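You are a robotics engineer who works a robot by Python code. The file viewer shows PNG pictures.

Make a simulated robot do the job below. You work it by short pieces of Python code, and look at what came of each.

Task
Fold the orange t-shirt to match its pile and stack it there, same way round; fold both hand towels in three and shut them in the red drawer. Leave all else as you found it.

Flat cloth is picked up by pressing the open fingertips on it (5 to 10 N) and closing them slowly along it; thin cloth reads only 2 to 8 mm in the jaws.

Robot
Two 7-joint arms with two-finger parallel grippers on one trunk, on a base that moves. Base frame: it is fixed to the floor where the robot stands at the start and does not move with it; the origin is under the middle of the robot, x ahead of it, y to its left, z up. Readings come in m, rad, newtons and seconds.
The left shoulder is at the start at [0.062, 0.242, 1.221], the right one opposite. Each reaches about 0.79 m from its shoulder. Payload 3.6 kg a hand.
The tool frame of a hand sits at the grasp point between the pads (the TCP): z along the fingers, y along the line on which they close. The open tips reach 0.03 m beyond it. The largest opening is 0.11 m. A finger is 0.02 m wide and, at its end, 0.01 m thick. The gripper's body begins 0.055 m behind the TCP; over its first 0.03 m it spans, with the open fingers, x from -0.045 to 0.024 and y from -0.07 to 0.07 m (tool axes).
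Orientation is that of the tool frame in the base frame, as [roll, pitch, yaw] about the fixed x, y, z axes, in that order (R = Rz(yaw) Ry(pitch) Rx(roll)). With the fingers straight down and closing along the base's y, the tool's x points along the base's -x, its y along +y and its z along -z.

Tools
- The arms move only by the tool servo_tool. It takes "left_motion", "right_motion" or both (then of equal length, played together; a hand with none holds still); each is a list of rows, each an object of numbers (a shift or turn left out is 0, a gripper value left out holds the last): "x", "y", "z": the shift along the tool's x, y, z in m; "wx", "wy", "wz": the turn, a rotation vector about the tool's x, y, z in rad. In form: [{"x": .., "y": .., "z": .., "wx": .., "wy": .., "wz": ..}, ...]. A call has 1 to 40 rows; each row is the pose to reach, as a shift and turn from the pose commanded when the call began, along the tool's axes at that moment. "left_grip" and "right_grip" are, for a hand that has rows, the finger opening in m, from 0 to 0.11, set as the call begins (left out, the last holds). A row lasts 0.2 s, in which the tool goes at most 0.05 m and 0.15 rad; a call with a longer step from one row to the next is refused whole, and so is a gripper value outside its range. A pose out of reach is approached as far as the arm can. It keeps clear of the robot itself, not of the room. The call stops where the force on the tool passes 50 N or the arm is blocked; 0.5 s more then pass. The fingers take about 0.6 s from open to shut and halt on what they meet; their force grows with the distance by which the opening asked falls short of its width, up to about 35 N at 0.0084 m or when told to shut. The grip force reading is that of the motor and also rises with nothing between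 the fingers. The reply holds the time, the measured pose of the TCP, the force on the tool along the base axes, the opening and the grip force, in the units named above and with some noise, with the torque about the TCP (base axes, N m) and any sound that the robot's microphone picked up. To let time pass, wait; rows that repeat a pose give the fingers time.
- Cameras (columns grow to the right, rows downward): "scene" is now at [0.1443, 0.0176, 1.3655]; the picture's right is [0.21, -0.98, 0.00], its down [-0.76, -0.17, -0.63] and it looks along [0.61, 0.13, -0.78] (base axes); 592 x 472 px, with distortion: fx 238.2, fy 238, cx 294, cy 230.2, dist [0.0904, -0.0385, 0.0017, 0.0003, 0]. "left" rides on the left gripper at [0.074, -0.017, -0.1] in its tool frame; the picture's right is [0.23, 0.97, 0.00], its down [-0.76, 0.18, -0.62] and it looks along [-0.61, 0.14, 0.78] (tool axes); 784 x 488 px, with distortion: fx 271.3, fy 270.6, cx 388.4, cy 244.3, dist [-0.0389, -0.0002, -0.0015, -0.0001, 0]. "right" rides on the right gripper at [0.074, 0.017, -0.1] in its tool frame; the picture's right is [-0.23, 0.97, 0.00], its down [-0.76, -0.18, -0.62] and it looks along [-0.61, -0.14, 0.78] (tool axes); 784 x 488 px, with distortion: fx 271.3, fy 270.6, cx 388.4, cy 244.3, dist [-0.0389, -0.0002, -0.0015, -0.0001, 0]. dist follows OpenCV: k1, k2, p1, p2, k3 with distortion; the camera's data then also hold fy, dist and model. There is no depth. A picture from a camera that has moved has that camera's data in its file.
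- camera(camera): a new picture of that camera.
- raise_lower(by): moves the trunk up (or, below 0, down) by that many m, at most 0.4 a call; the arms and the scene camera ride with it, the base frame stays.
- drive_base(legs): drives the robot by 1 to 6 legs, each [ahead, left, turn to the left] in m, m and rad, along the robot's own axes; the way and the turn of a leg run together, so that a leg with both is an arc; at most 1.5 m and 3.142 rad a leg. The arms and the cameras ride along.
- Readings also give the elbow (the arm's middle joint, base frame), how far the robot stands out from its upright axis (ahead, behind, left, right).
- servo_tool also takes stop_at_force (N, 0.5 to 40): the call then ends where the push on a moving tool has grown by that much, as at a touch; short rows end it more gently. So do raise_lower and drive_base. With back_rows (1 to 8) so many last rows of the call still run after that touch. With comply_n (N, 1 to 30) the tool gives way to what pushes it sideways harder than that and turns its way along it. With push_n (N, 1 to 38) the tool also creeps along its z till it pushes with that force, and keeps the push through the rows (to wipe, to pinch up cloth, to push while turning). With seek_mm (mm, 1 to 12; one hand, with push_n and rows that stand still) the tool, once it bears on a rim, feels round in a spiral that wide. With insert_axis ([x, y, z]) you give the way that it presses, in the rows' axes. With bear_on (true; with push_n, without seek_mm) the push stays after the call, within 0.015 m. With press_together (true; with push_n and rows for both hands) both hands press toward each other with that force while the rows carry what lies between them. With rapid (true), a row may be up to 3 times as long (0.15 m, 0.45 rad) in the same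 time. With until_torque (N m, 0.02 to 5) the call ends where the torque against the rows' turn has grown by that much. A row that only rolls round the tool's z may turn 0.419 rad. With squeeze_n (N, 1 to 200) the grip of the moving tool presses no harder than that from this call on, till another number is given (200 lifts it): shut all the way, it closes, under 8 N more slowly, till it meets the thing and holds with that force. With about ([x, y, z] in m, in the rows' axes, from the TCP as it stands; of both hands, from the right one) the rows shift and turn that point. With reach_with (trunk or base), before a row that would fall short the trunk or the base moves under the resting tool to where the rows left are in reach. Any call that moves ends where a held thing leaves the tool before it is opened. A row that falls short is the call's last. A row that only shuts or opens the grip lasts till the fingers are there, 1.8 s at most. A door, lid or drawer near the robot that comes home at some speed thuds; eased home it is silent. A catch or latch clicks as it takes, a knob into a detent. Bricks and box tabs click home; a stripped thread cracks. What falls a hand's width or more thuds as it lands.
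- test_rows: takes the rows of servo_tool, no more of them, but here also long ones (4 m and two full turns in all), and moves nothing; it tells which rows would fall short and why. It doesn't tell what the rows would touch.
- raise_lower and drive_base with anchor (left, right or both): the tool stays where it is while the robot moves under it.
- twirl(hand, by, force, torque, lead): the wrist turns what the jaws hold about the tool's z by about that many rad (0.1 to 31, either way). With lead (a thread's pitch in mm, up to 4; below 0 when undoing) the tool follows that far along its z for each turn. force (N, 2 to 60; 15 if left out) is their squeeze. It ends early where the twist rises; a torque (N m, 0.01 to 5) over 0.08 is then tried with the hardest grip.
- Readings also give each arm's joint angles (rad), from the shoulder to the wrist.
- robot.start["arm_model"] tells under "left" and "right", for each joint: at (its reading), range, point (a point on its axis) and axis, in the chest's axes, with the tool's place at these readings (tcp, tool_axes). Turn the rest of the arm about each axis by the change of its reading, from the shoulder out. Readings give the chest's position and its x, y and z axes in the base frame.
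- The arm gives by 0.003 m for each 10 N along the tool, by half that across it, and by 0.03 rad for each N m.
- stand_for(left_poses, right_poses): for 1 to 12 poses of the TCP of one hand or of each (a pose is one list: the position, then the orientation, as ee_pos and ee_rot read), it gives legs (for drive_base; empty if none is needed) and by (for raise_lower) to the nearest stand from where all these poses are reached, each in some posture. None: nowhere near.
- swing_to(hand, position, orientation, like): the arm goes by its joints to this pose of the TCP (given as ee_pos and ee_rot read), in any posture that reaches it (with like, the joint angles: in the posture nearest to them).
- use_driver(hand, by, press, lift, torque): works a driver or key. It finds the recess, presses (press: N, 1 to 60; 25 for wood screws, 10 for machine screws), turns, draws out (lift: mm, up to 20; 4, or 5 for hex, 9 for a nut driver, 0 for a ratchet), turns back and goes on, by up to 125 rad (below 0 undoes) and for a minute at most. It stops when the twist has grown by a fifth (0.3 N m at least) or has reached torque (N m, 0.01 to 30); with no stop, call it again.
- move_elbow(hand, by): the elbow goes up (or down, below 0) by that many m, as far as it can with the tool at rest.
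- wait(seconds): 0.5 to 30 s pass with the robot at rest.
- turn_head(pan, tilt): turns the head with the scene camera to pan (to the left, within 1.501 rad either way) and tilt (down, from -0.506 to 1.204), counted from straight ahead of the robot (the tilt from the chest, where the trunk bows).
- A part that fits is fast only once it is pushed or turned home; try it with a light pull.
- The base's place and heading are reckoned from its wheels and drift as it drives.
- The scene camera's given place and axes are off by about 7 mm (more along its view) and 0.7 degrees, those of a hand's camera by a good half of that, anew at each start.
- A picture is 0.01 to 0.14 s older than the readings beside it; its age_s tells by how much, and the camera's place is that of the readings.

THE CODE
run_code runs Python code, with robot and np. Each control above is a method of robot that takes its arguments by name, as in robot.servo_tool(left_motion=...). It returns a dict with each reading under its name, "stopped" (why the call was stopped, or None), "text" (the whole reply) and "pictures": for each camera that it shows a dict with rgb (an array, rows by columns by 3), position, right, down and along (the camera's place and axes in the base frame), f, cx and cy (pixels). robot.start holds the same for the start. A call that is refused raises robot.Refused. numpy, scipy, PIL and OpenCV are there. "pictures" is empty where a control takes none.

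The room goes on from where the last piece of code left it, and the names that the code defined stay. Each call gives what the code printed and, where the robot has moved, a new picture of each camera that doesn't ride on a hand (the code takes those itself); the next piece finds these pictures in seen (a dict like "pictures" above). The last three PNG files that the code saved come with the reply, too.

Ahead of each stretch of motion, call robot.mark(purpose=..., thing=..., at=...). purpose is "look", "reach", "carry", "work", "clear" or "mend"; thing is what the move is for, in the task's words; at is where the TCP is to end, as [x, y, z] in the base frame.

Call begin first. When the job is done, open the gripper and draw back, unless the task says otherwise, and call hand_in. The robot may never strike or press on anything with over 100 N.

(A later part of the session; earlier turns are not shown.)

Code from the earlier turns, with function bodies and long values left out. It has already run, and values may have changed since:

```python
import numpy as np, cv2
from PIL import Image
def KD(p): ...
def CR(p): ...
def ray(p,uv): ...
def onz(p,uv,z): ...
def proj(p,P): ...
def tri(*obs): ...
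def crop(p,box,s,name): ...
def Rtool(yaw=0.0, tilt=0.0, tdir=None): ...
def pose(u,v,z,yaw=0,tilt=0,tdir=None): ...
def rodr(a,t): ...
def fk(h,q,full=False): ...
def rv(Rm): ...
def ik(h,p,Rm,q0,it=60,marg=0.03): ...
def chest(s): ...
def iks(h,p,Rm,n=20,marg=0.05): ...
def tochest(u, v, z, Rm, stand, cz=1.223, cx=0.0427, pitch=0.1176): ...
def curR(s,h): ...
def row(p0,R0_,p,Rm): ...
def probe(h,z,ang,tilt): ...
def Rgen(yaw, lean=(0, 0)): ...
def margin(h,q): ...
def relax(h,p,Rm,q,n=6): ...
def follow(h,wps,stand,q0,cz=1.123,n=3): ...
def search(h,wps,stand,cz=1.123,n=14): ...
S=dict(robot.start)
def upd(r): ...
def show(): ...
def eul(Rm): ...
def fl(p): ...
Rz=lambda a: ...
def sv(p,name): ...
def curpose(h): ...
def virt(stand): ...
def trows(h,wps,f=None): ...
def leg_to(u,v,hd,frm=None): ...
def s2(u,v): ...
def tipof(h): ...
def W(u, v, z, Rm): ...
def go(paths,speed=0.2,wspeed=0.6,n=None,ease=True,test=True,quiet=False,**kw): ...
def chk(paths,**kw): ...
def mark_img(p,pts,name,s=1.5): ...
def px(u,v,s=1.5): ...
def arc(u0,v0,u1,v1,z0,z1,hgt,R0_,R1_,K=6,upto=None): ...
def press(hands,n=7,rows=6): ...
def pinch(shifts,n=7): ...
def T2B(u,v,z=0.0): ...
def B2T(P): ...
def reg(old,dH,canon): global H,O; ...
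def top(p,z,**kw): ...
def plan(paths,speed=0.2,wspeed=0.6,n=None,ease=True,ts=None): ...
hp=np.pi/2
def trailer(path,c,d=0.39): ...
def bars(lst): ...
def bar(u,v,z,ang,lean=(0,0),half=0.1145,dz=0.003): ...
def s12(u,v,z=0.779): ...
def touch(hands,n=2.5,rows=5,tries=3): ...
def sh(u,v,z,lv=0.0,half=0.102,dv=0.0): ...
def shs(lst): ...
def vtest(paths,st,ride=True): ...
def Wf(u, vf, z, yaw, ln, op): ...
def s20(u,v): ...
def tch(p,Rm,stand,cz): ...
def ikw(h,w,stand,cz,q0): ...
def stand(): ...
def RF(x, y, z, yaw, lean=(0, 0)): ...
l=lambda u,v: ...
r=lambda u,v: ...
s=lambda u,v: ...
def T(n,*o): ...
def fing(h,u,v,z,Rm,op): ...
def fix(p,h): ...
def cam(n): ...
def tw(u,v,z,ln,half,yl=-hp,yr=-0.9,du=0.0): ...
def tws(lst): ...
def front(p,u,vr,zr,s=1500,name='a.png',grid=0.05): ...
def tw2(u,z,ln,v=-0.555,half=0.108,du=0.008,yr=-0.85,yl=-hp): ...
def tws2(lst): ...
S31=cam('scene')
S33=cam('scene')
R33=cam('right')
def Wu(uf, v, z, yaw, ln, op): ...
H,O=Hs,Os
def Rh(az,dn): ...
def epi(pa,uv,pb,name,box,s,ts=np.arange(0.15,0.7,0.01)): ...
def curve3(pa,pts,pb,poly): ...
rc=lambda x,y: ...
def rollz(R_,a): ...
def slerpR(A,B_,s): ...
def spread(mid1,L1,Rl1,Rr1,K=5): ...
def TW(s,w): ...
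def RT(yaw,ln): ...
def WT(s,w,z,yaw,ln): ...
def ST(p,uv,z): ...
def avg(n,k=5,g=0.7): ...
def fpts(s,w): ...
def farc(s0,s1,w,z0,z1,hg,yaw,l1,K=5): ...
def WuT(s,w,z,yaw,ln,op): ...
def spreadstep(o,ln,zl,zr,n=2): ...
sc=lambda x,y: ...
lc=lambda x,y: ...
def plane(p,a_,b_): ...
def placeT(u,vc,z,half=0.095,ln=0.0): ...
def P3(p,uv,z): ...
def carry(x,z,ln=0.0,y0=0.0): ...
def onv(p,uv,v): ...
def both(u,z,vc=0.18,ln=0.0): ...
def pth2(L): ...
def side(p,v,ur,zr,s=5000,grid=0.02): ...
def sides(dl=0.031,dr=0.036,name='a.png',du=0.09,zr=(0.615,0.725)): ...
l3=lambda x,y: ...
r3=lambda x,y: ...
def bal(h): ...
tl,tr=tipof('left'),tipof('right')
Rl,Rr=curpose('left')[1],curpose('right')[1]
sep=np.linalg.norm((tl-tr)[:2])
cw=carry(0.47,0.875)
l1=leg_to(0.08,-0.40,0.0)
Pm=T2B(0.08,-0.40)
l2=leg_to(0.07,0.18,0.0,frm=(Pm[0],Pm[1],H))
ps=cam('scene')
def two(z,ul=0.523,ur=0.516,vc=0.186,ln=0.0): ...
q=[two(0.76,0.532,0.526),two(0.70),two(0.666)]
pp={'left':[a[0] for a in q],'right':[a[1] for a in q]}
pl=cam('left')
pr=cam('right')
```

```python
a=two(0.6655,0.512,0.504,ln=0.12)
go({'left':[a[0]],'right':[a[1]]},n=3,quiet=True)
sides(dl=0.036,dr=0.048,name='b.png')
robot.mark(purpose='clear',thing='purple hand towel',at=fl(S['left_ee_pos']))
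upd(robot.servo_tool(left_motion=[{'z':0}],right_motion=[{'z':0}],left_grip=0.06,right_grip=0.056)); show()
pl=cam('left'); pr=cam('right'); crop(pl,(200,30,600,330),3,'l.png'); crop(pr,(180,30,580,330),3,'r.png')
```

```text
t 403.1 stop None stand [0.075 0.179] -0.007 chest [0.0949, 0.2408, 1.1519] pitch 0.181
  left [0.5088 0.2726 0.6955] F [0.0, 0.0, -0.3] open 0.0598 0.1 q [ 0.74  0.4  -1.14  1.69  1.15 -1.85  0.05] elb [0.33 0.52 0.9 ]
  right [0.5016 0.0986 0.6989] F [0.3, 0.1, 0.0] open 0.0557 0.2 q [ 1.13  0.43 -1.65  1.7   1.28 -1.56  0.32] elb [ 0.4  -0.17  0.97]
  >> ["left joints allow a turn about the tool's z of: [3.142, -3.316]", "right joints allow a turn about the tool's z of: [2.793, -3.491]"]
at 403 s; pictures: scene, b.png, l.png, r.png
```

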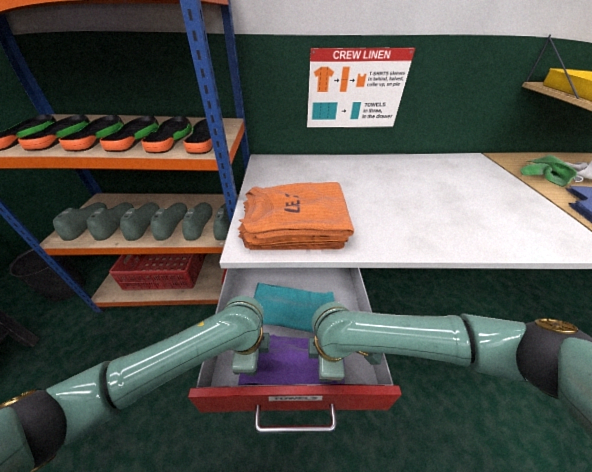

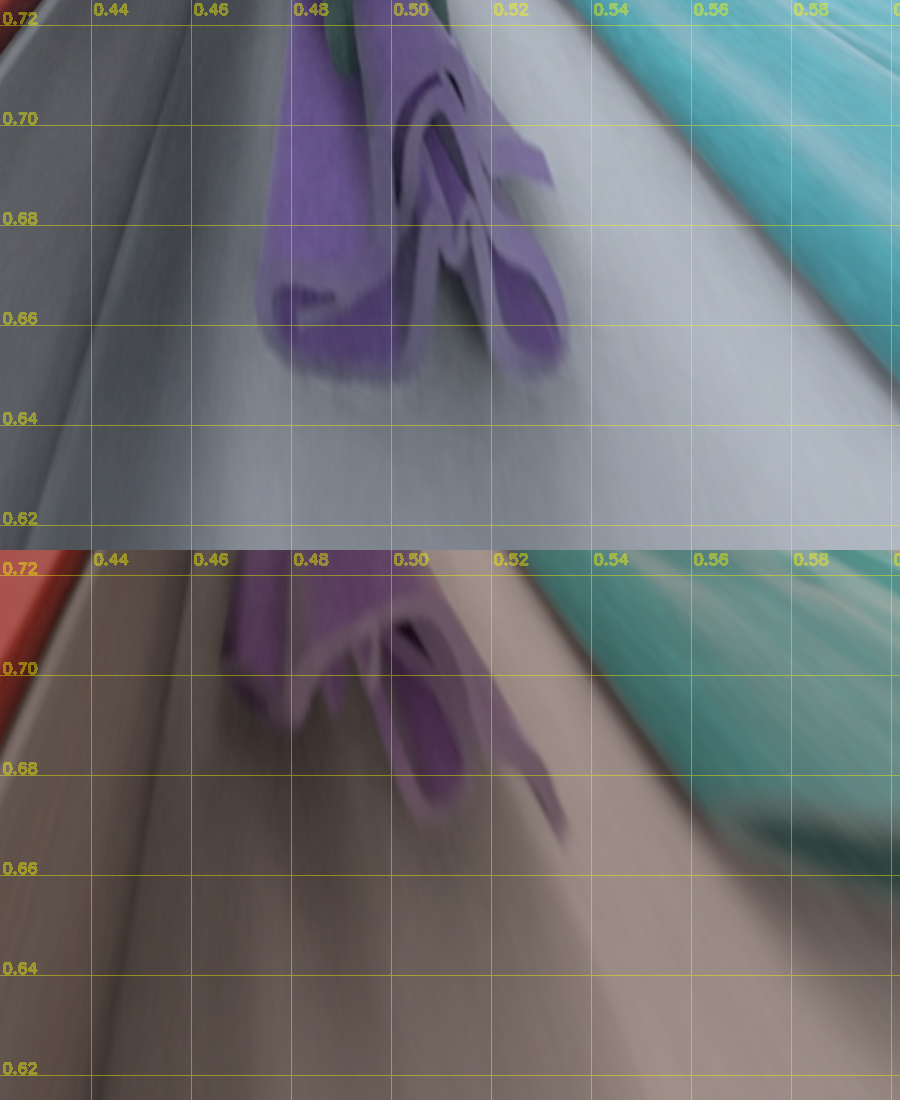

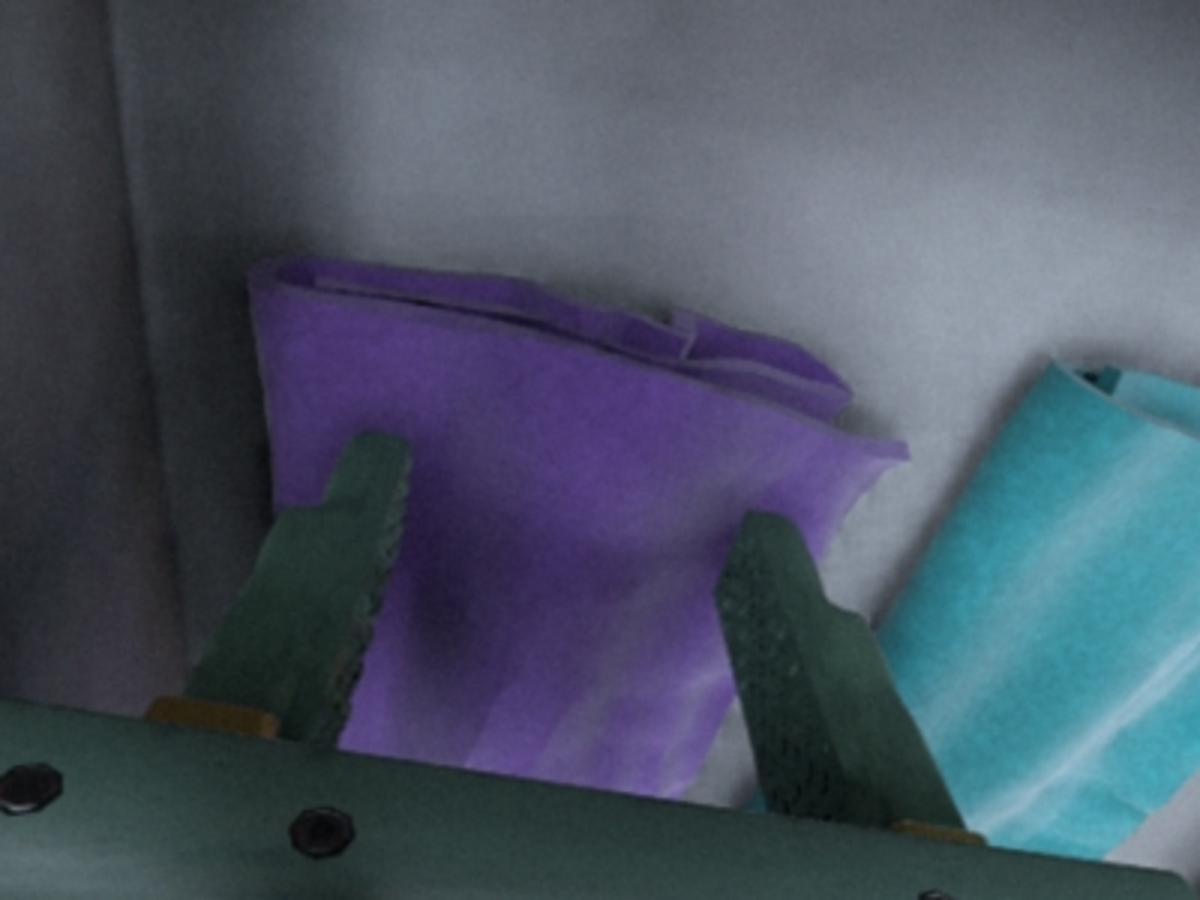

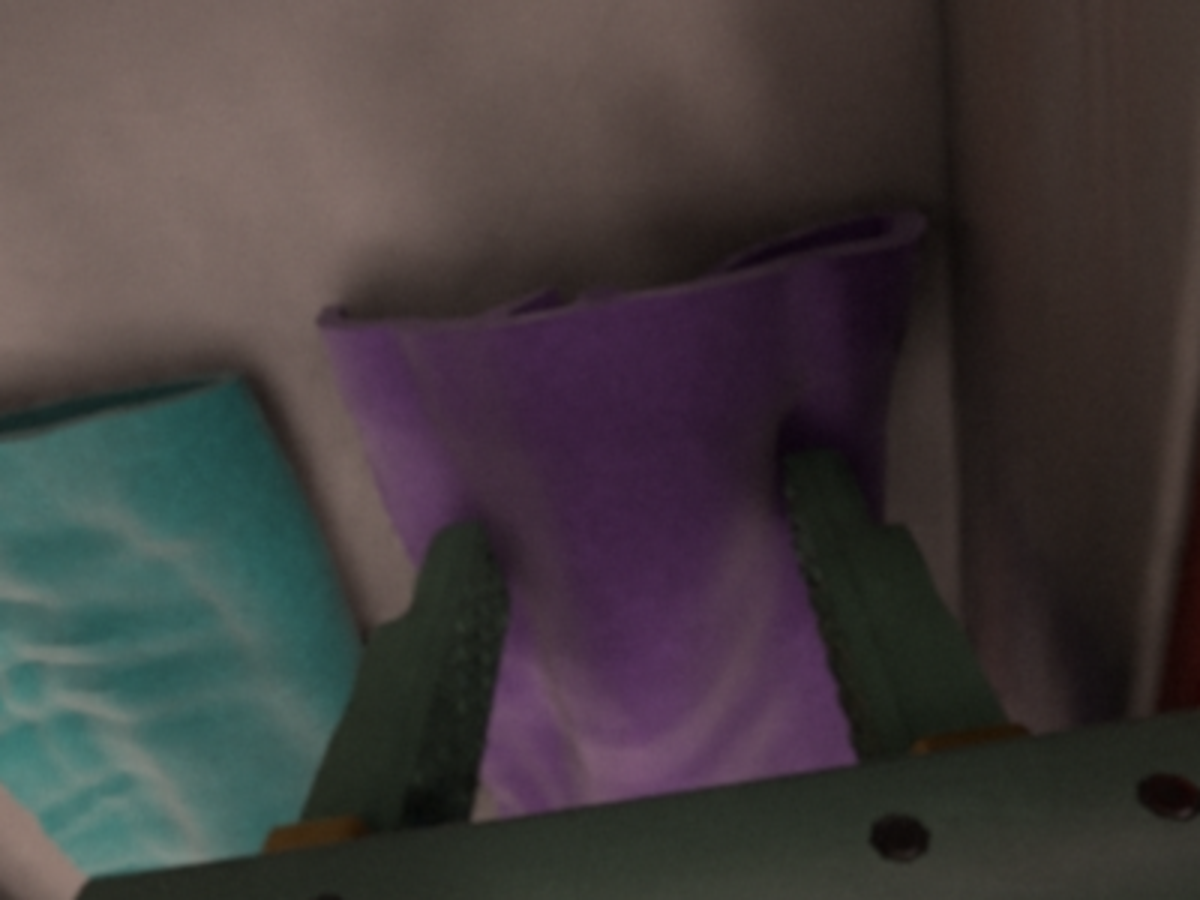

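```python
a=two(0.654,0.516,0.509,ln=0.0)
robot.mark(purpose='work',thing='purple hand towel',at=fl(a[0][0]))
go({'left':[a[0]],'right':[a[1]]},n=3)
upd(robot.servo_tool(left_motion=[{'z':0.001}]*4,right_motion=[{'z':0.001}]*4,left_grip=0.082,right_grip=0.074,push_n=4)); show(); print(tipof('left'),tipof('right'))
pl=avg('left',3); pr=avg('right',3); crop(pl,(200,30,600,330),3,'l.png'); crop(pr,(180,30,580,330),3,'r.png')
```

```text
t 404.3 stop None stand [0.075 0.179] -0.007 chest [0.0946, 0.2408, 1.152] pitch 0.181
  left [0.5151 0.273  0.6839] F [-0.2, 0.1, 0.4] open 0.0598 0.0 q [ 0.78  0.36 -1.12  1.56  1.27 -1.86 -0.02] elb [0.34 0.51 0.91]
  right [0.5087 0.099  0.6886] F [-0.2, 0.0, 1.5] open 0.0554 0.0 q [ 1.13  0.38 -1.62  1.55  1.44 -1.54  0.18] elb [ 0.4  -0.15  0.97]
  >> ["left joints allow a turn about the tool's z of: [2.967, -3.491]", "right joints allow a turn about the tool's z of: [2.793, -3.142]"]
  tips [0.5153 0.273  0.6539] [0.5085 0.0991 0.6586]
t 405.4 stop None stand [0.075 0.179] -0.007 chest [0.0948, 0.2408, 1.152] pitch 0.181
  left [0.5153 0.273  0.6799] F [0.7, 0.3, 3.3] open 0.0818 0.1 q [ 0.77  0.35 -1.12  1.54  1.26 -1.85 -0.03] elb [0.34 0.5  0.91]
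  right [0.5088 0.0988 0.6843] F [-0.1, -0.3, 1.5] open 0.0735 0.1 q [ 1.12  0.38 -1.62  1.54  1.43 -1.53  0.17] elb [ 0.4  -0.15  0.97]
  >> ["left joints allow a turn about the tool's z of: [2.967, -3.491]", "right joints allow a turn about the tool's z of: [2.793, -3.142]"]
[0.5155 0.273  0.6499] [0.5087 0.0988 0.6543]
at 405 s; pictures: scene, l.png, r.png
```

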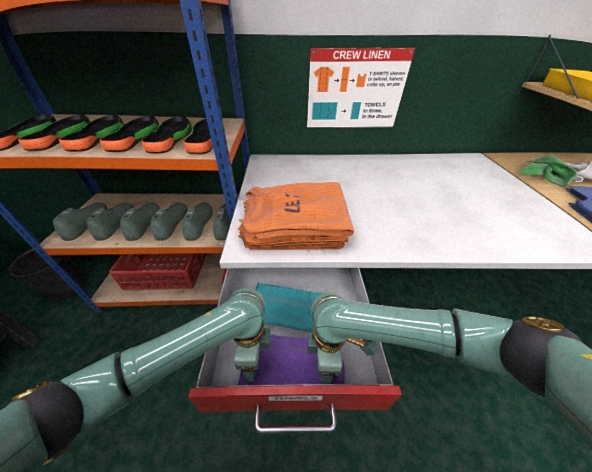

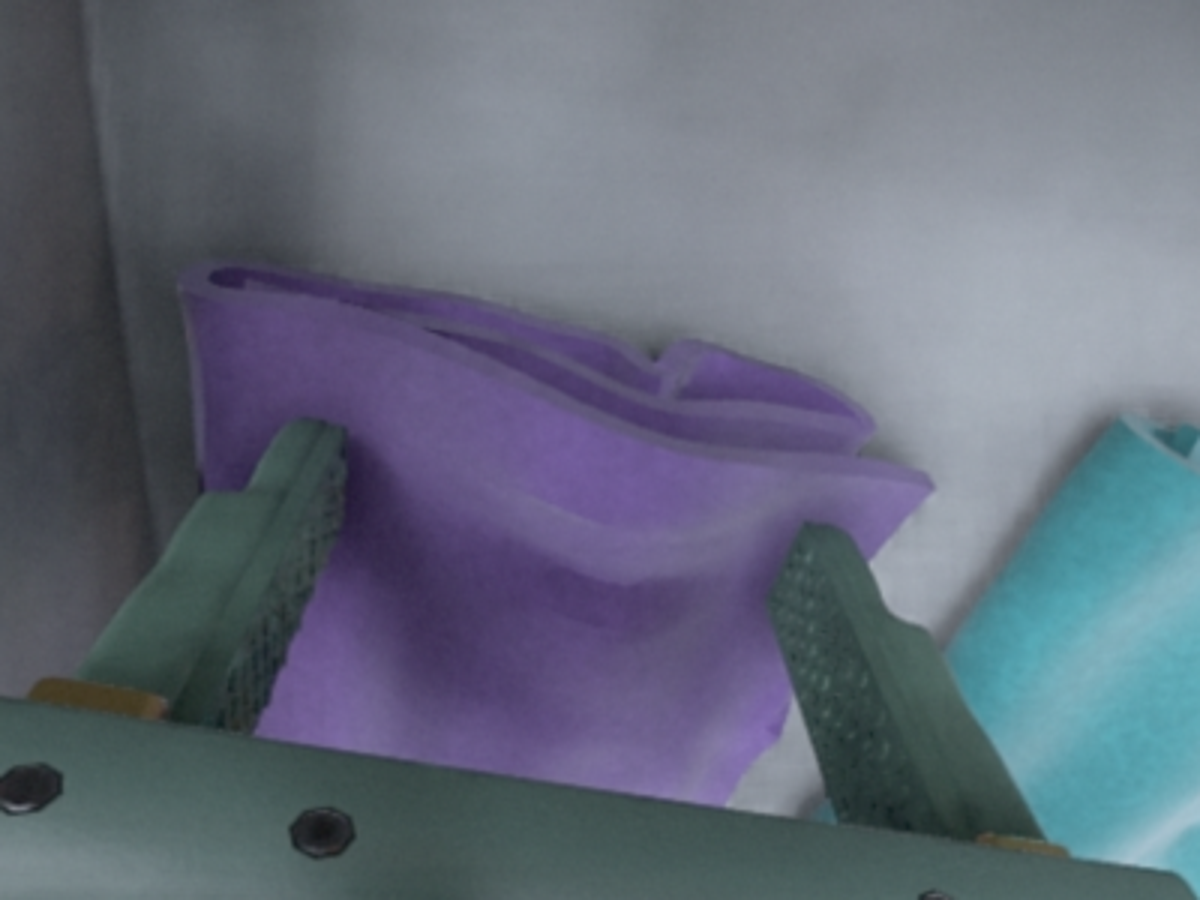

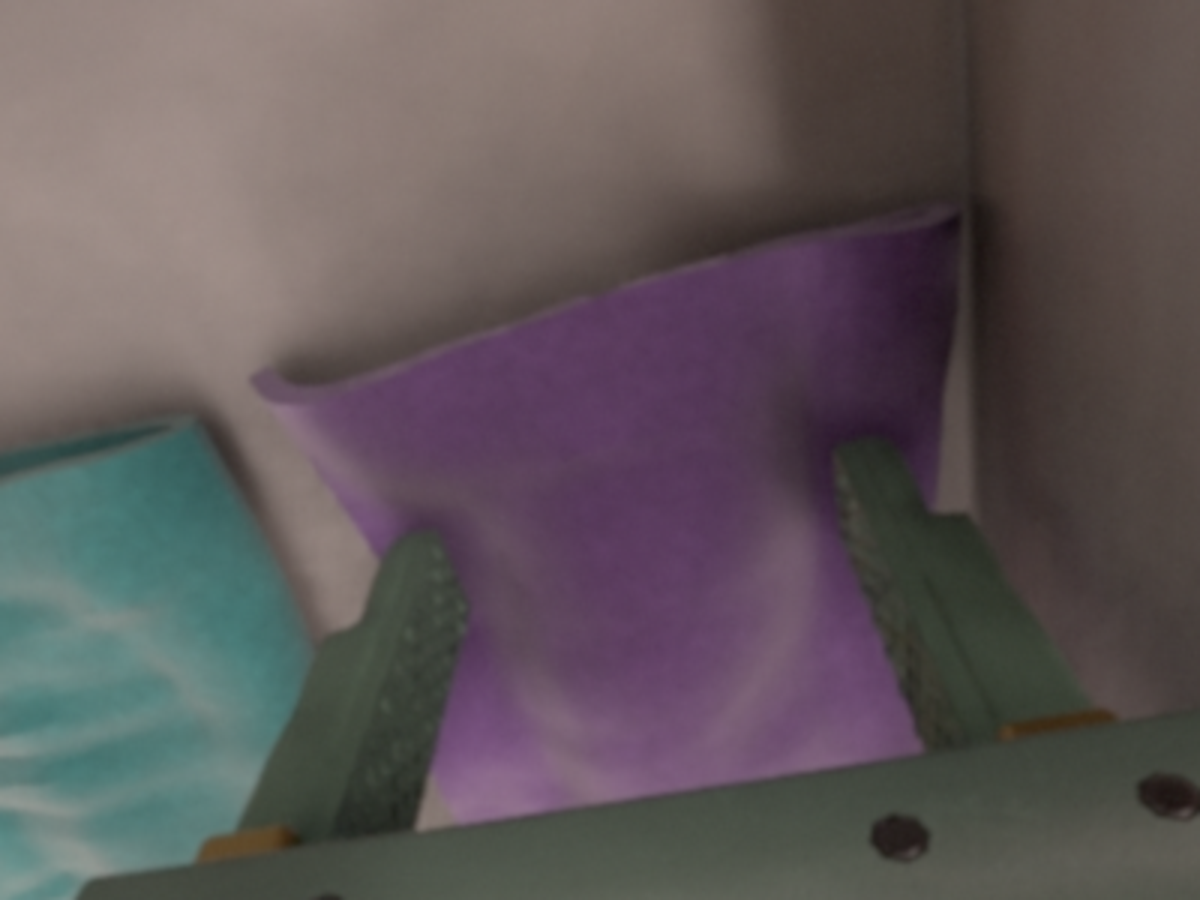

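```python
upd(robot.servo_tool(left_motion=[{'y':0.004},{'y':0.007},{'y':0.007}],right_motion=[{'y':-0.004,'z':0.001},{'y':-0.007,'z':0.001},{'y':-0.007,'z':0.001}],left_grip=0.1,right_grip=0.086,push_n=4)); show()
pl=avg('left',3); crop(pl,(200,30,600,330),2,'l0.png')
tl,tr=tipof('left'),tipof('right')
robot.mark(purpose='clear',thing='purple hand towel',at=fl(T2B(0.52,0.29,0.78)))
go({'left':[W(*(tl+[0,0,0.03]),Rgen(-hp,(0,0))),W(0.52,0.29,0.76,Rgen(-hp,(0,0)))],'right':[W(*(tr+[0,0,0.03]),Rgen(hp,(0,0))),W(0.52,0.07,0.765,Rgen(hp,(0,0)))]},speed=0.12)
ps=avg('scene',g=0.85); pl=avg('left',3); pr=avg('right',3); crop(pl,(200,30,700,330),3,'l.png'); crop(pr,(100,30,600,330),3,'r.png'); crop(ps,(190,250,400,420),6,'c.png')
```

```text
t 406.3 stop None stand [0.075 0.179] -0.007 chest [0.0946, 0.2407, 1.152] pitch 0.181
  left [0.5226 0.2726 0.6792] F [-1.3, -0.1, 3.2] open 0.0999 0.3 q [ 0.79  0.34 -1.12  1.5   1.27 -1.84 -0.05] elb [0.35 0.5  0.91]
  right [0.5154 0.099  0.6824] F [-0.2, -0.1, 0.5] open 0.0865 0.0 q [ 1.12  0.37 -1.62  1.5   1.44 -1.52  0.14] elb [ 0.4  -0.15  0.97]
  >> ["left joints allow a turn about the tool's z of: [2.967, -3.491]", "right joints allow a turn about the tool's z of: [2.793, -3.142]"]
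t 407.9 stop None stand [0.075 0.179] -0.007 chest [0.0951, 0.2408, 1.1519] pitch 0.181
  left [0.5198 0.2908 0.7892] F [-0.1, -0.1, -0.6] open 0.0999 0.0 q [ 0.94  0.47 -1.1   1.82  1.64 -2.18  0.31] elb [0.37 0.54 0.95]
  right [0.5202 0.0697 0.7941] F [0.2, -0.2, 0.0] open 0.0865 0.0 q [ 1.33  0.53 -1.58  1.82  1.69 -1.74  0.26] elb [ 0.42 -0.2   1.03]
  >> ["left joints allow a turn about the tool's z of: [3.316, -2.618]", "right joints allow a turn about the tool's z of: [2.793, -3.316]"]
  tips [0.5199 0.2908 0.7592] [0.5203 0.0697 0.7641]
at 408 s; pictures: scene, l.png, r.png, c.png
```

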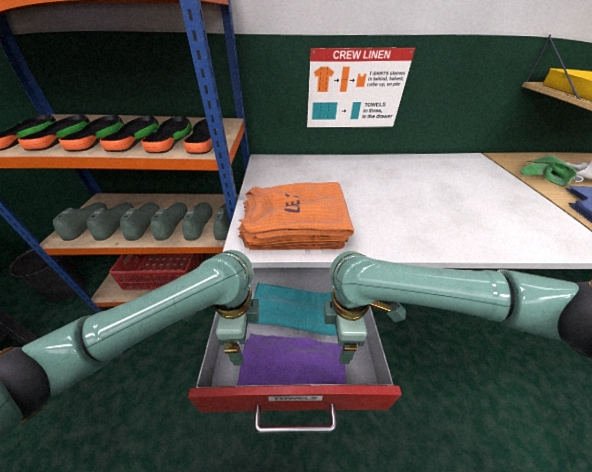

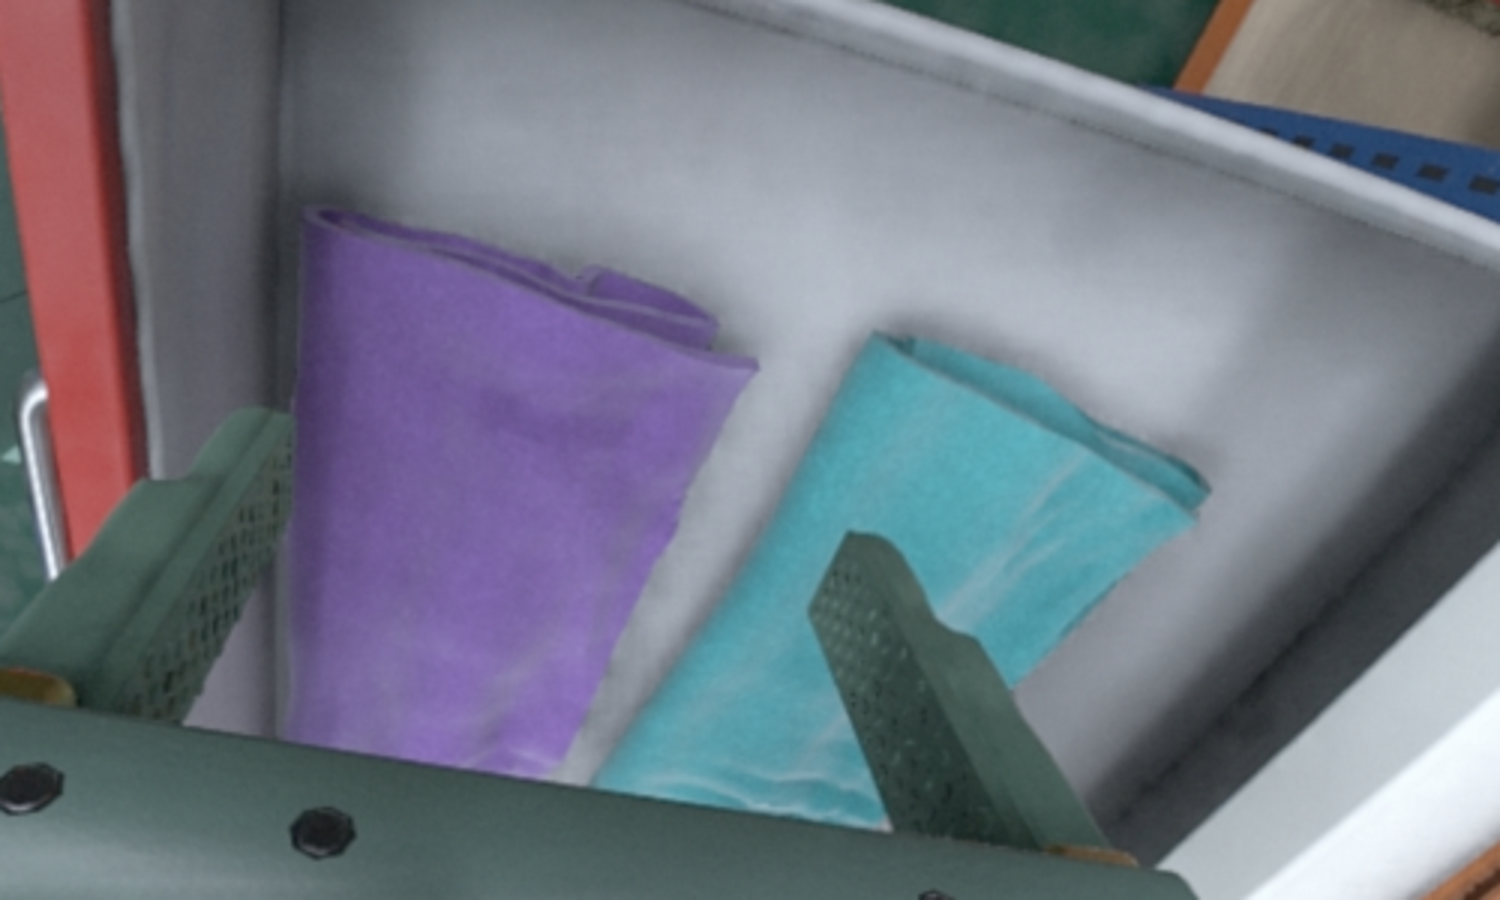

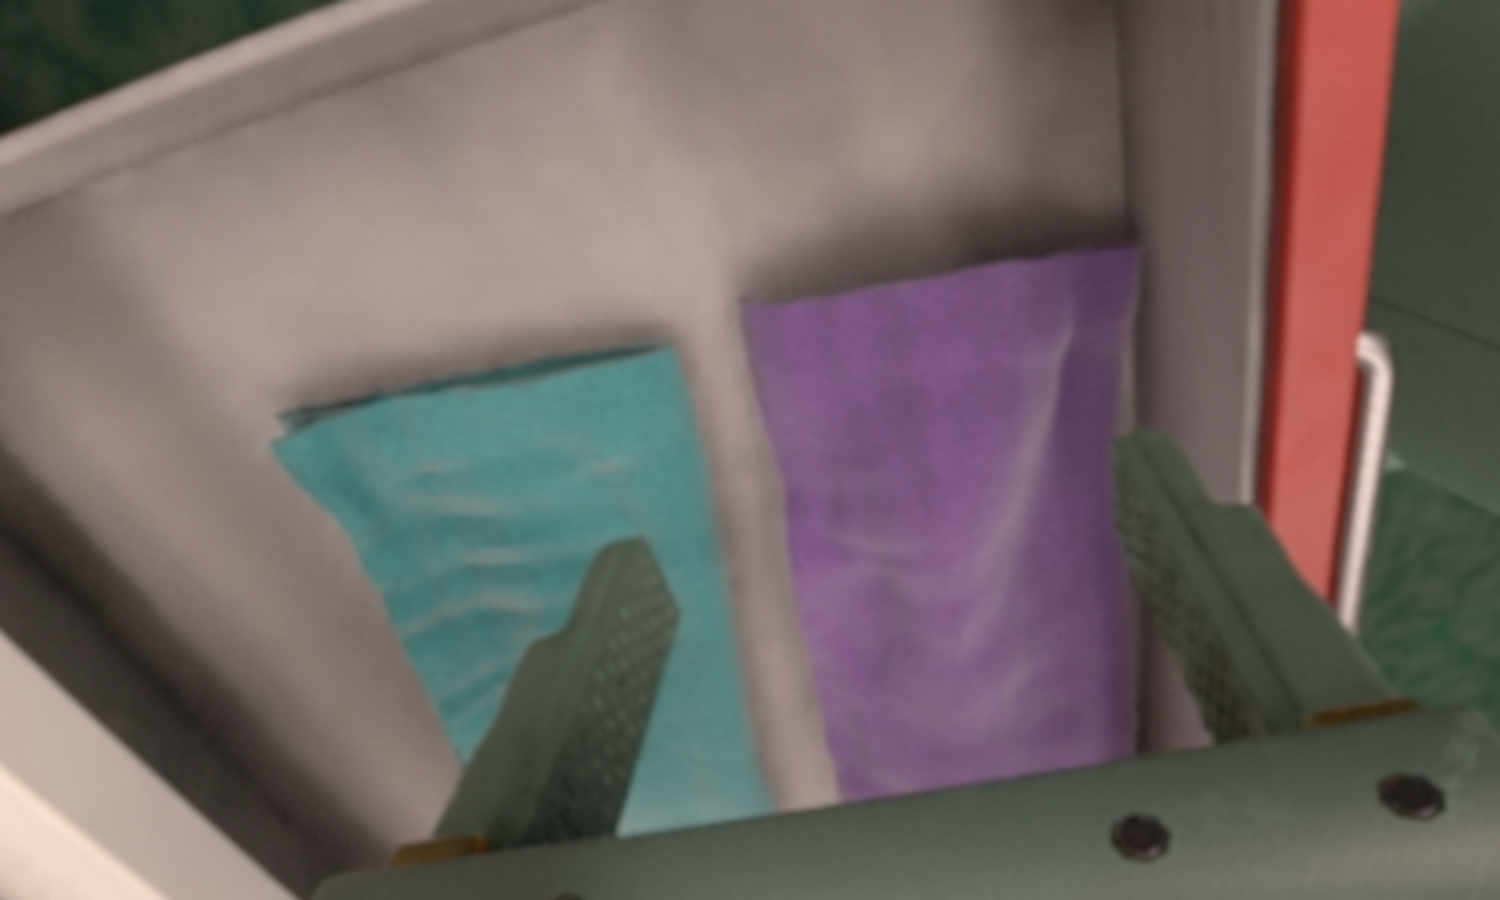

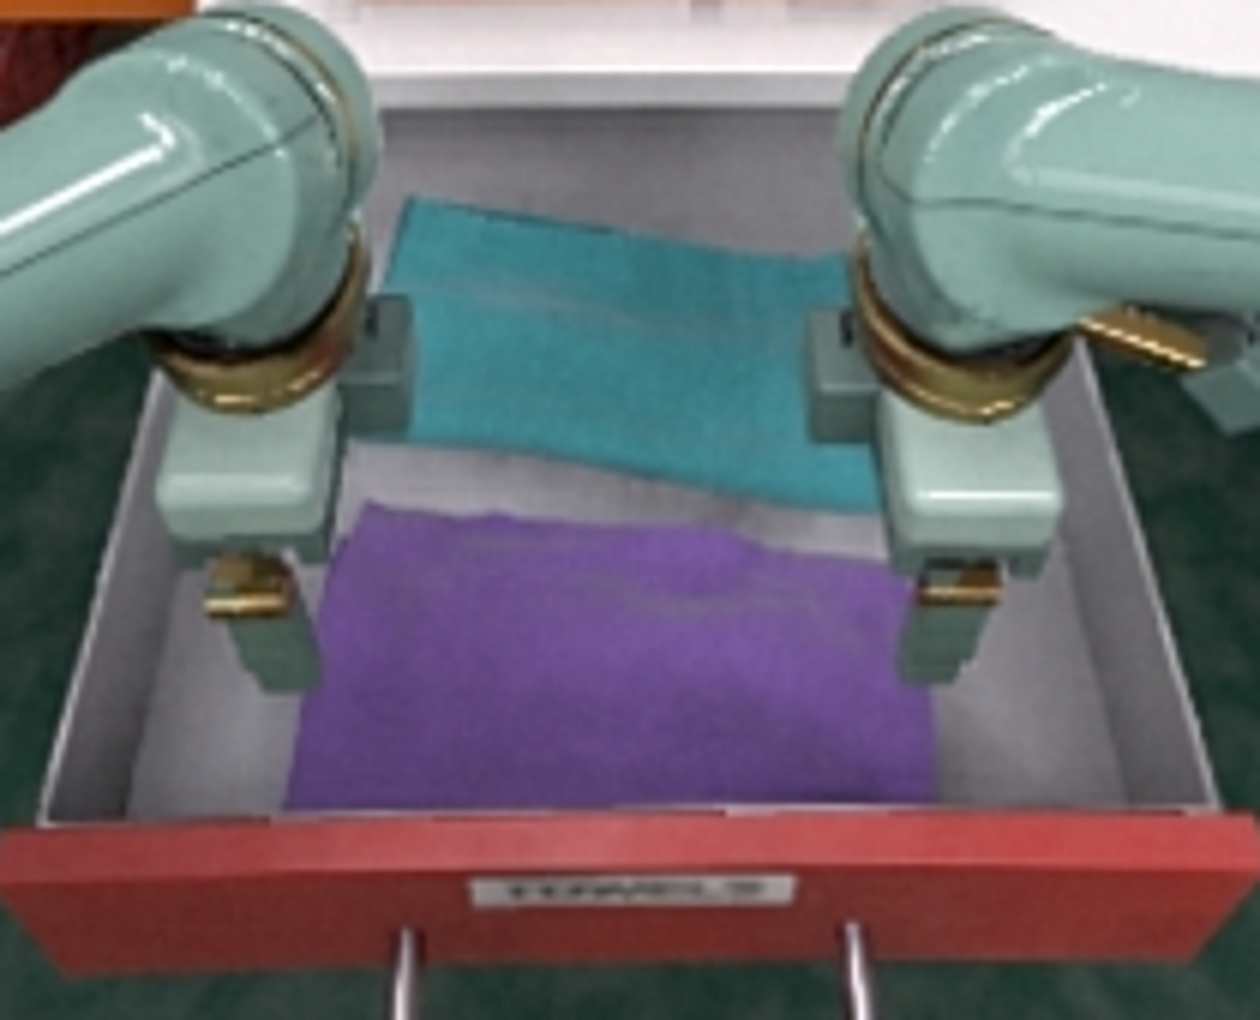

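```python
top(pl,0.652,ur=(0.42,0.78),vr=(0.0,0.38),s=2500,grid=0.05,name='a.png'); top(pr,0.657,ur=(0.42,0.78),vr=(0.0,0.38),s=2500,grid=0.05,name='b.png')
r3=lambda x,y:(100+x/3,30+y/3)
epi(pr,[r3(742,297),r3(850,292),r3(985,264),r3(1065,256),r3(1140,247)],ps,'c.png',(290,320,370,400),12,ts=np.arange(0.16,0.30,0.01))
for q in [r3(742,297),r3(850,292),r3(985,264),r3(1065,256),r3(1140,247)]:
    d=ray(pr,[q])[0]; print([B2T(np.array(pr['position'])+t*d).round(3).tolist() for t in (0.2,0.22,0.24)])
```

```text
[[0.546, 0.036, 0.703], [0.55, 0.04, 0.684], [0.554, 0.044, 0.664]]
[[0.522, 0.041, 0.7], [0.524, 0.045, 0.681], [0.526, 0.05, 0.662]]
[[0.492, 0.042, 0.7], [0.49, 0.047, 0.681], [0.489, 0.051, 0.662]]
[[0.475, 0.043, 0.703], [0.471, 0.048, 0.684], [0.468, 0.053, 0.664]]
[[0.459, 0.044, 0.706], [0.455, 0.049, 0.687], [0.45, 0.054, 0.668]]
at 408 s; pictures: a.png, b.png, c.png
```

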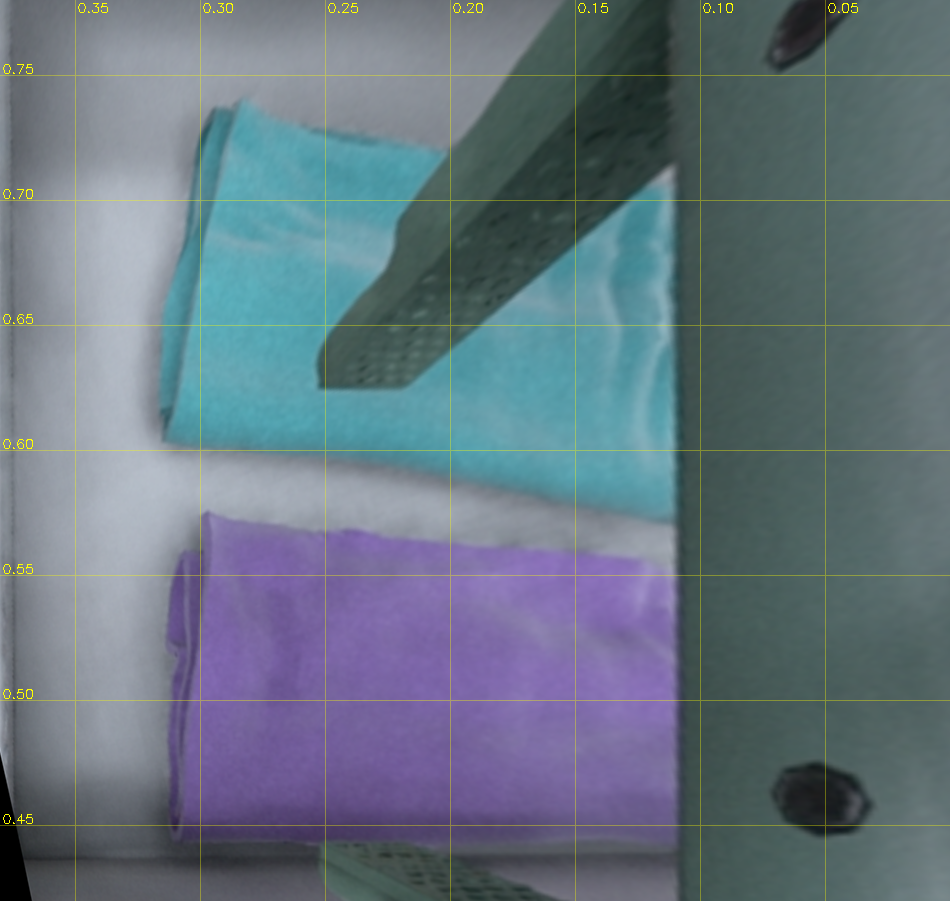

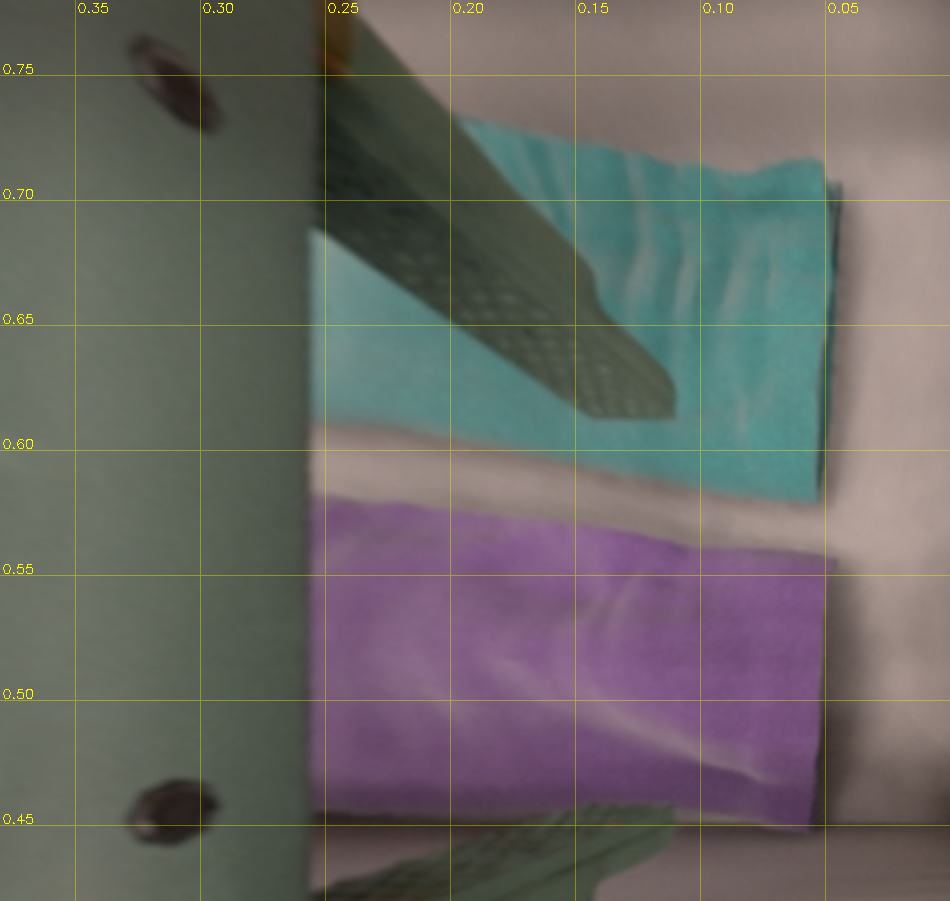

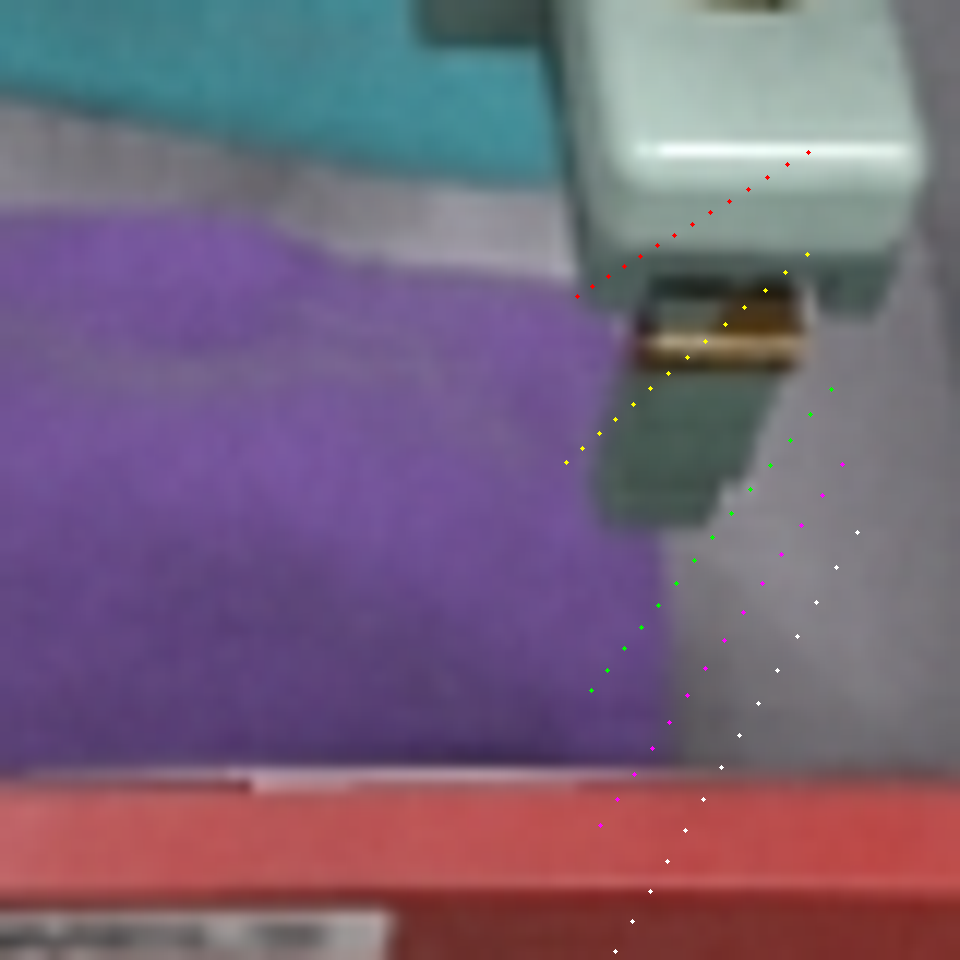

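```python
crop(R33,(60,90,480,300),3,'a.png'); crop(S33,(225,230,400,410),6,'b.png'); crop(S31,(225,230,400,410),6,'c.png')
```

```text
at 408 s; pictures: a.png, b.png, c.png
```

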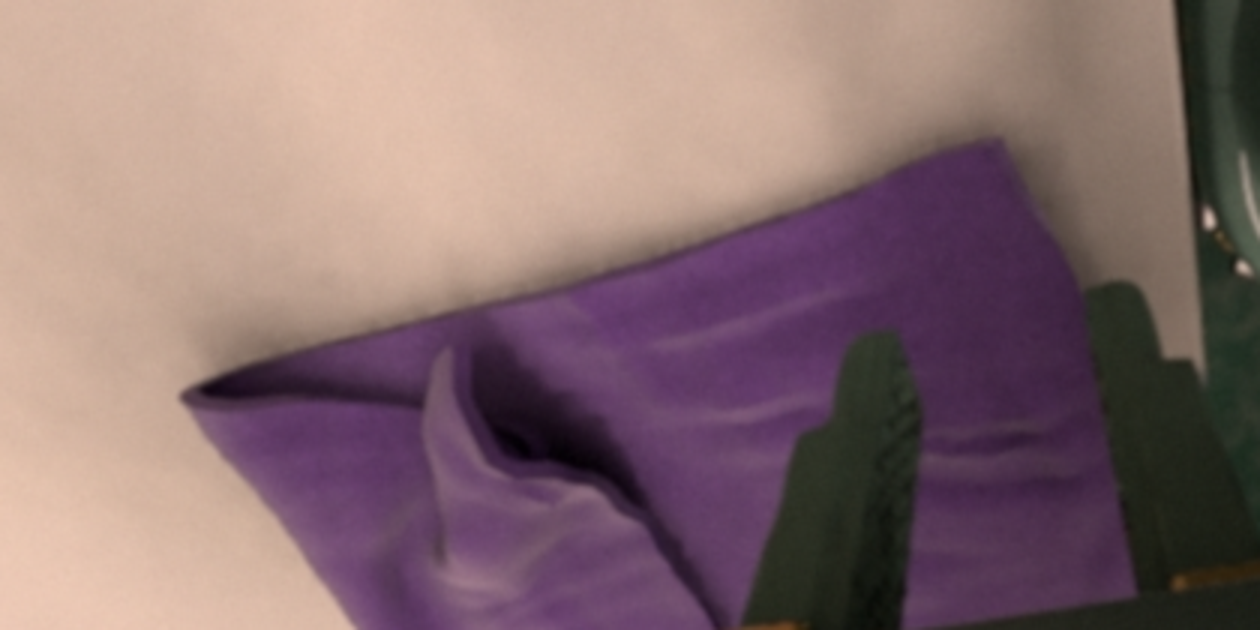

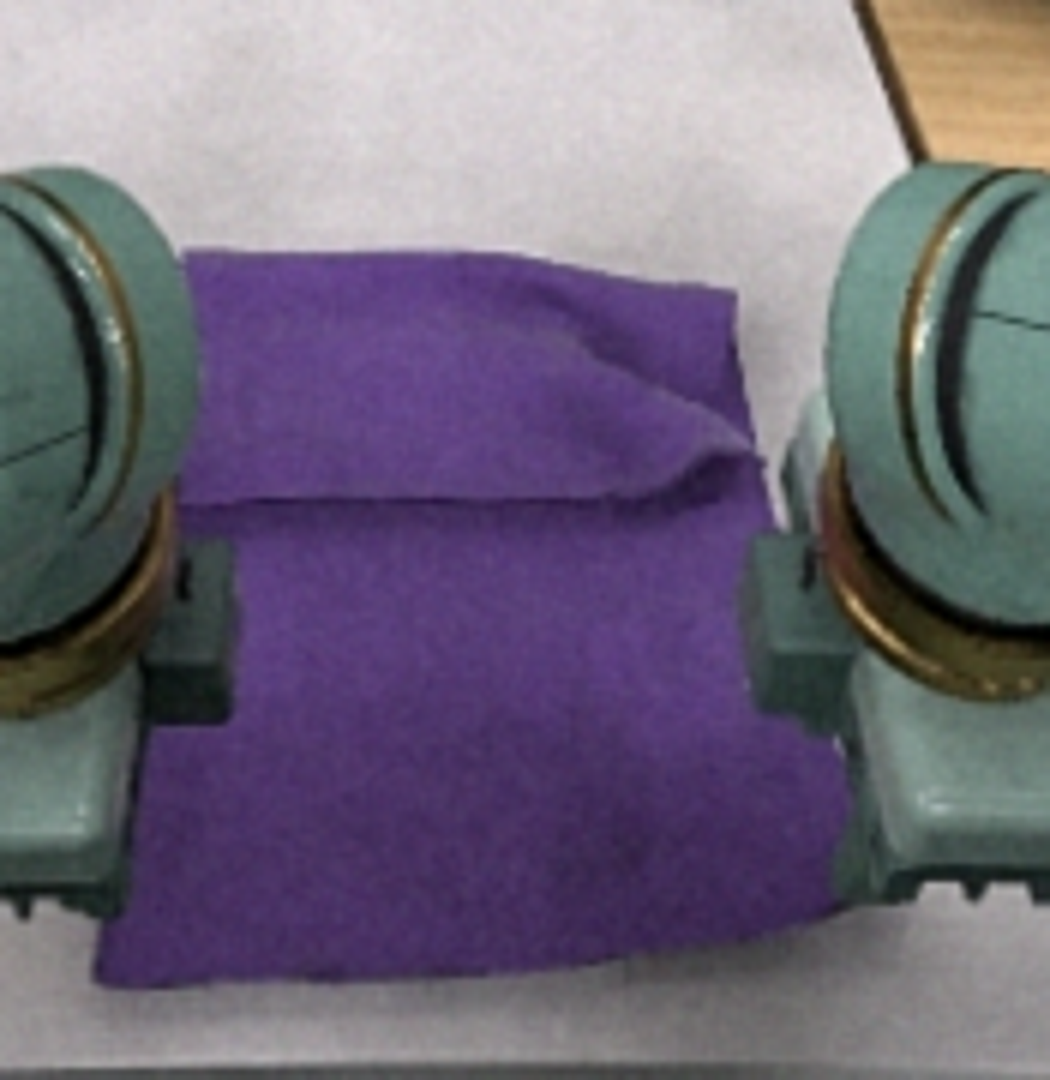

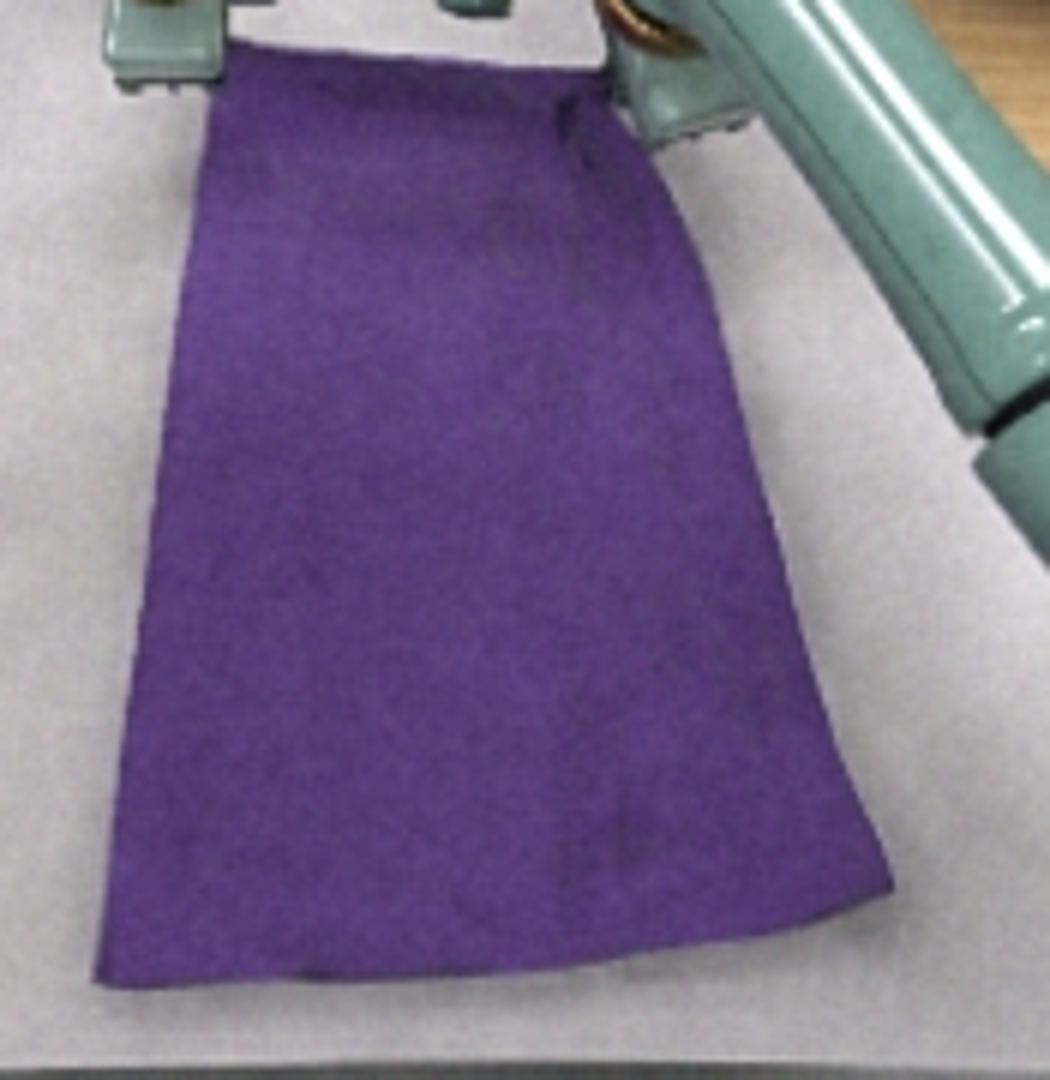

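```python
ps=cam('scene'); print('bar', B2T(onz(ps,[(262,428),(296,428.5),(330,428)],0.670)).round(3))
mark_img(ps,[(0.370,0.182,0.67),(0.37,0.26,0.67),(0.37,0.10,0.67)],'a.png',s=2); im=Image.open('a.png').crop((350,720,850,900)).resize((1500,540),Image.BICUBIC); im.save('a.png')
def hw(ub,v,L,back=0.0):
    R_=Rgen(-hp,(L,0)); z=(Rz(-H)@R_)[:,2]; return W(*(np.array([ub,v,0.670])+(0.018-back)*z),R_)
for v in (0.20,0.23):
  for L in (0.2,0.35,0.5,0.65):
    print(v,L,end=' '); chk({'left':[W(0.45,0.26,0.785,Rgen(-hp,(0.05,0))),W(0.375,v+0.01,0.765,Rgen(-hp,(L*0.6,0))),hw(0.37,v,L,0.045),hw(0.37,v,L),hw(0.53,v,max(L,0.5)),hw(0.70,v,0.75)]},speed=0.2)
```

```text
bar [[0.378 0.244 0.67 ]
 [0.377 0.174 0.67 ]
 [0.378 0.105 0.67 ]]
0.2 0.2 19 every row is in reach
0.2 0.35 18 left hand would fall short: row 6, 7, 8 (row 6: the arm would meet the robot's body; short by 0.005 m and 0.017 rad; another posture of the arm reaches the last pose; with reach_with the robot looks for a place from which the rows are in reach)
0.2 0.5 18 left hand would fall short: row 6, 7, 8, 9 (row 6: the arm would meet the robot's body; short by 0.018 m and 0.07 rad; another posture of the arm reaches the last pose; with reach_with the robot looks for a place from which the rows are in reach)
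0.2 0.65 19 left hand would fall short: row 6, 7, 8, 9, 10, 11 (row 6: the arm would meet the robot's body; short by 0.017 m and 0.07 rad; another posture of the arm reaches the last pose; with reach_with the robot looks for a place from which the rows are in reach)
0.23 0.2 18 every row is in reach
0.23 0.35 18 left hand would fall short: row 6, 7, 8 (row 6: the arm would meet the robot's body; short by 0.006 m and 0.017 rad; another posture of the arm reaches the last pose; with reach_with the robot looks for a place from which the rows are in reach)
0.23 0.5 17 left hand would fall short: row 6, 7, 8 (row 6: the arm would meet the robot's body; short by 0.034 m and 0.14 rad; another posture of the arm reaches the last pose; with reach_with the robot looks for a place from which the rows are in reach)
0.23 0.65 19 left hand would fall short: row 6, 7, 8, 9, 10 (row 6: the arm would meet the robot's body; short by 0.012 m and 0.052 rad; another posture of the arm reaches the last pose; with reach_with the robot looks for a place from which the rows are in reach)
at 408 s; pictures: scene, a.png
```

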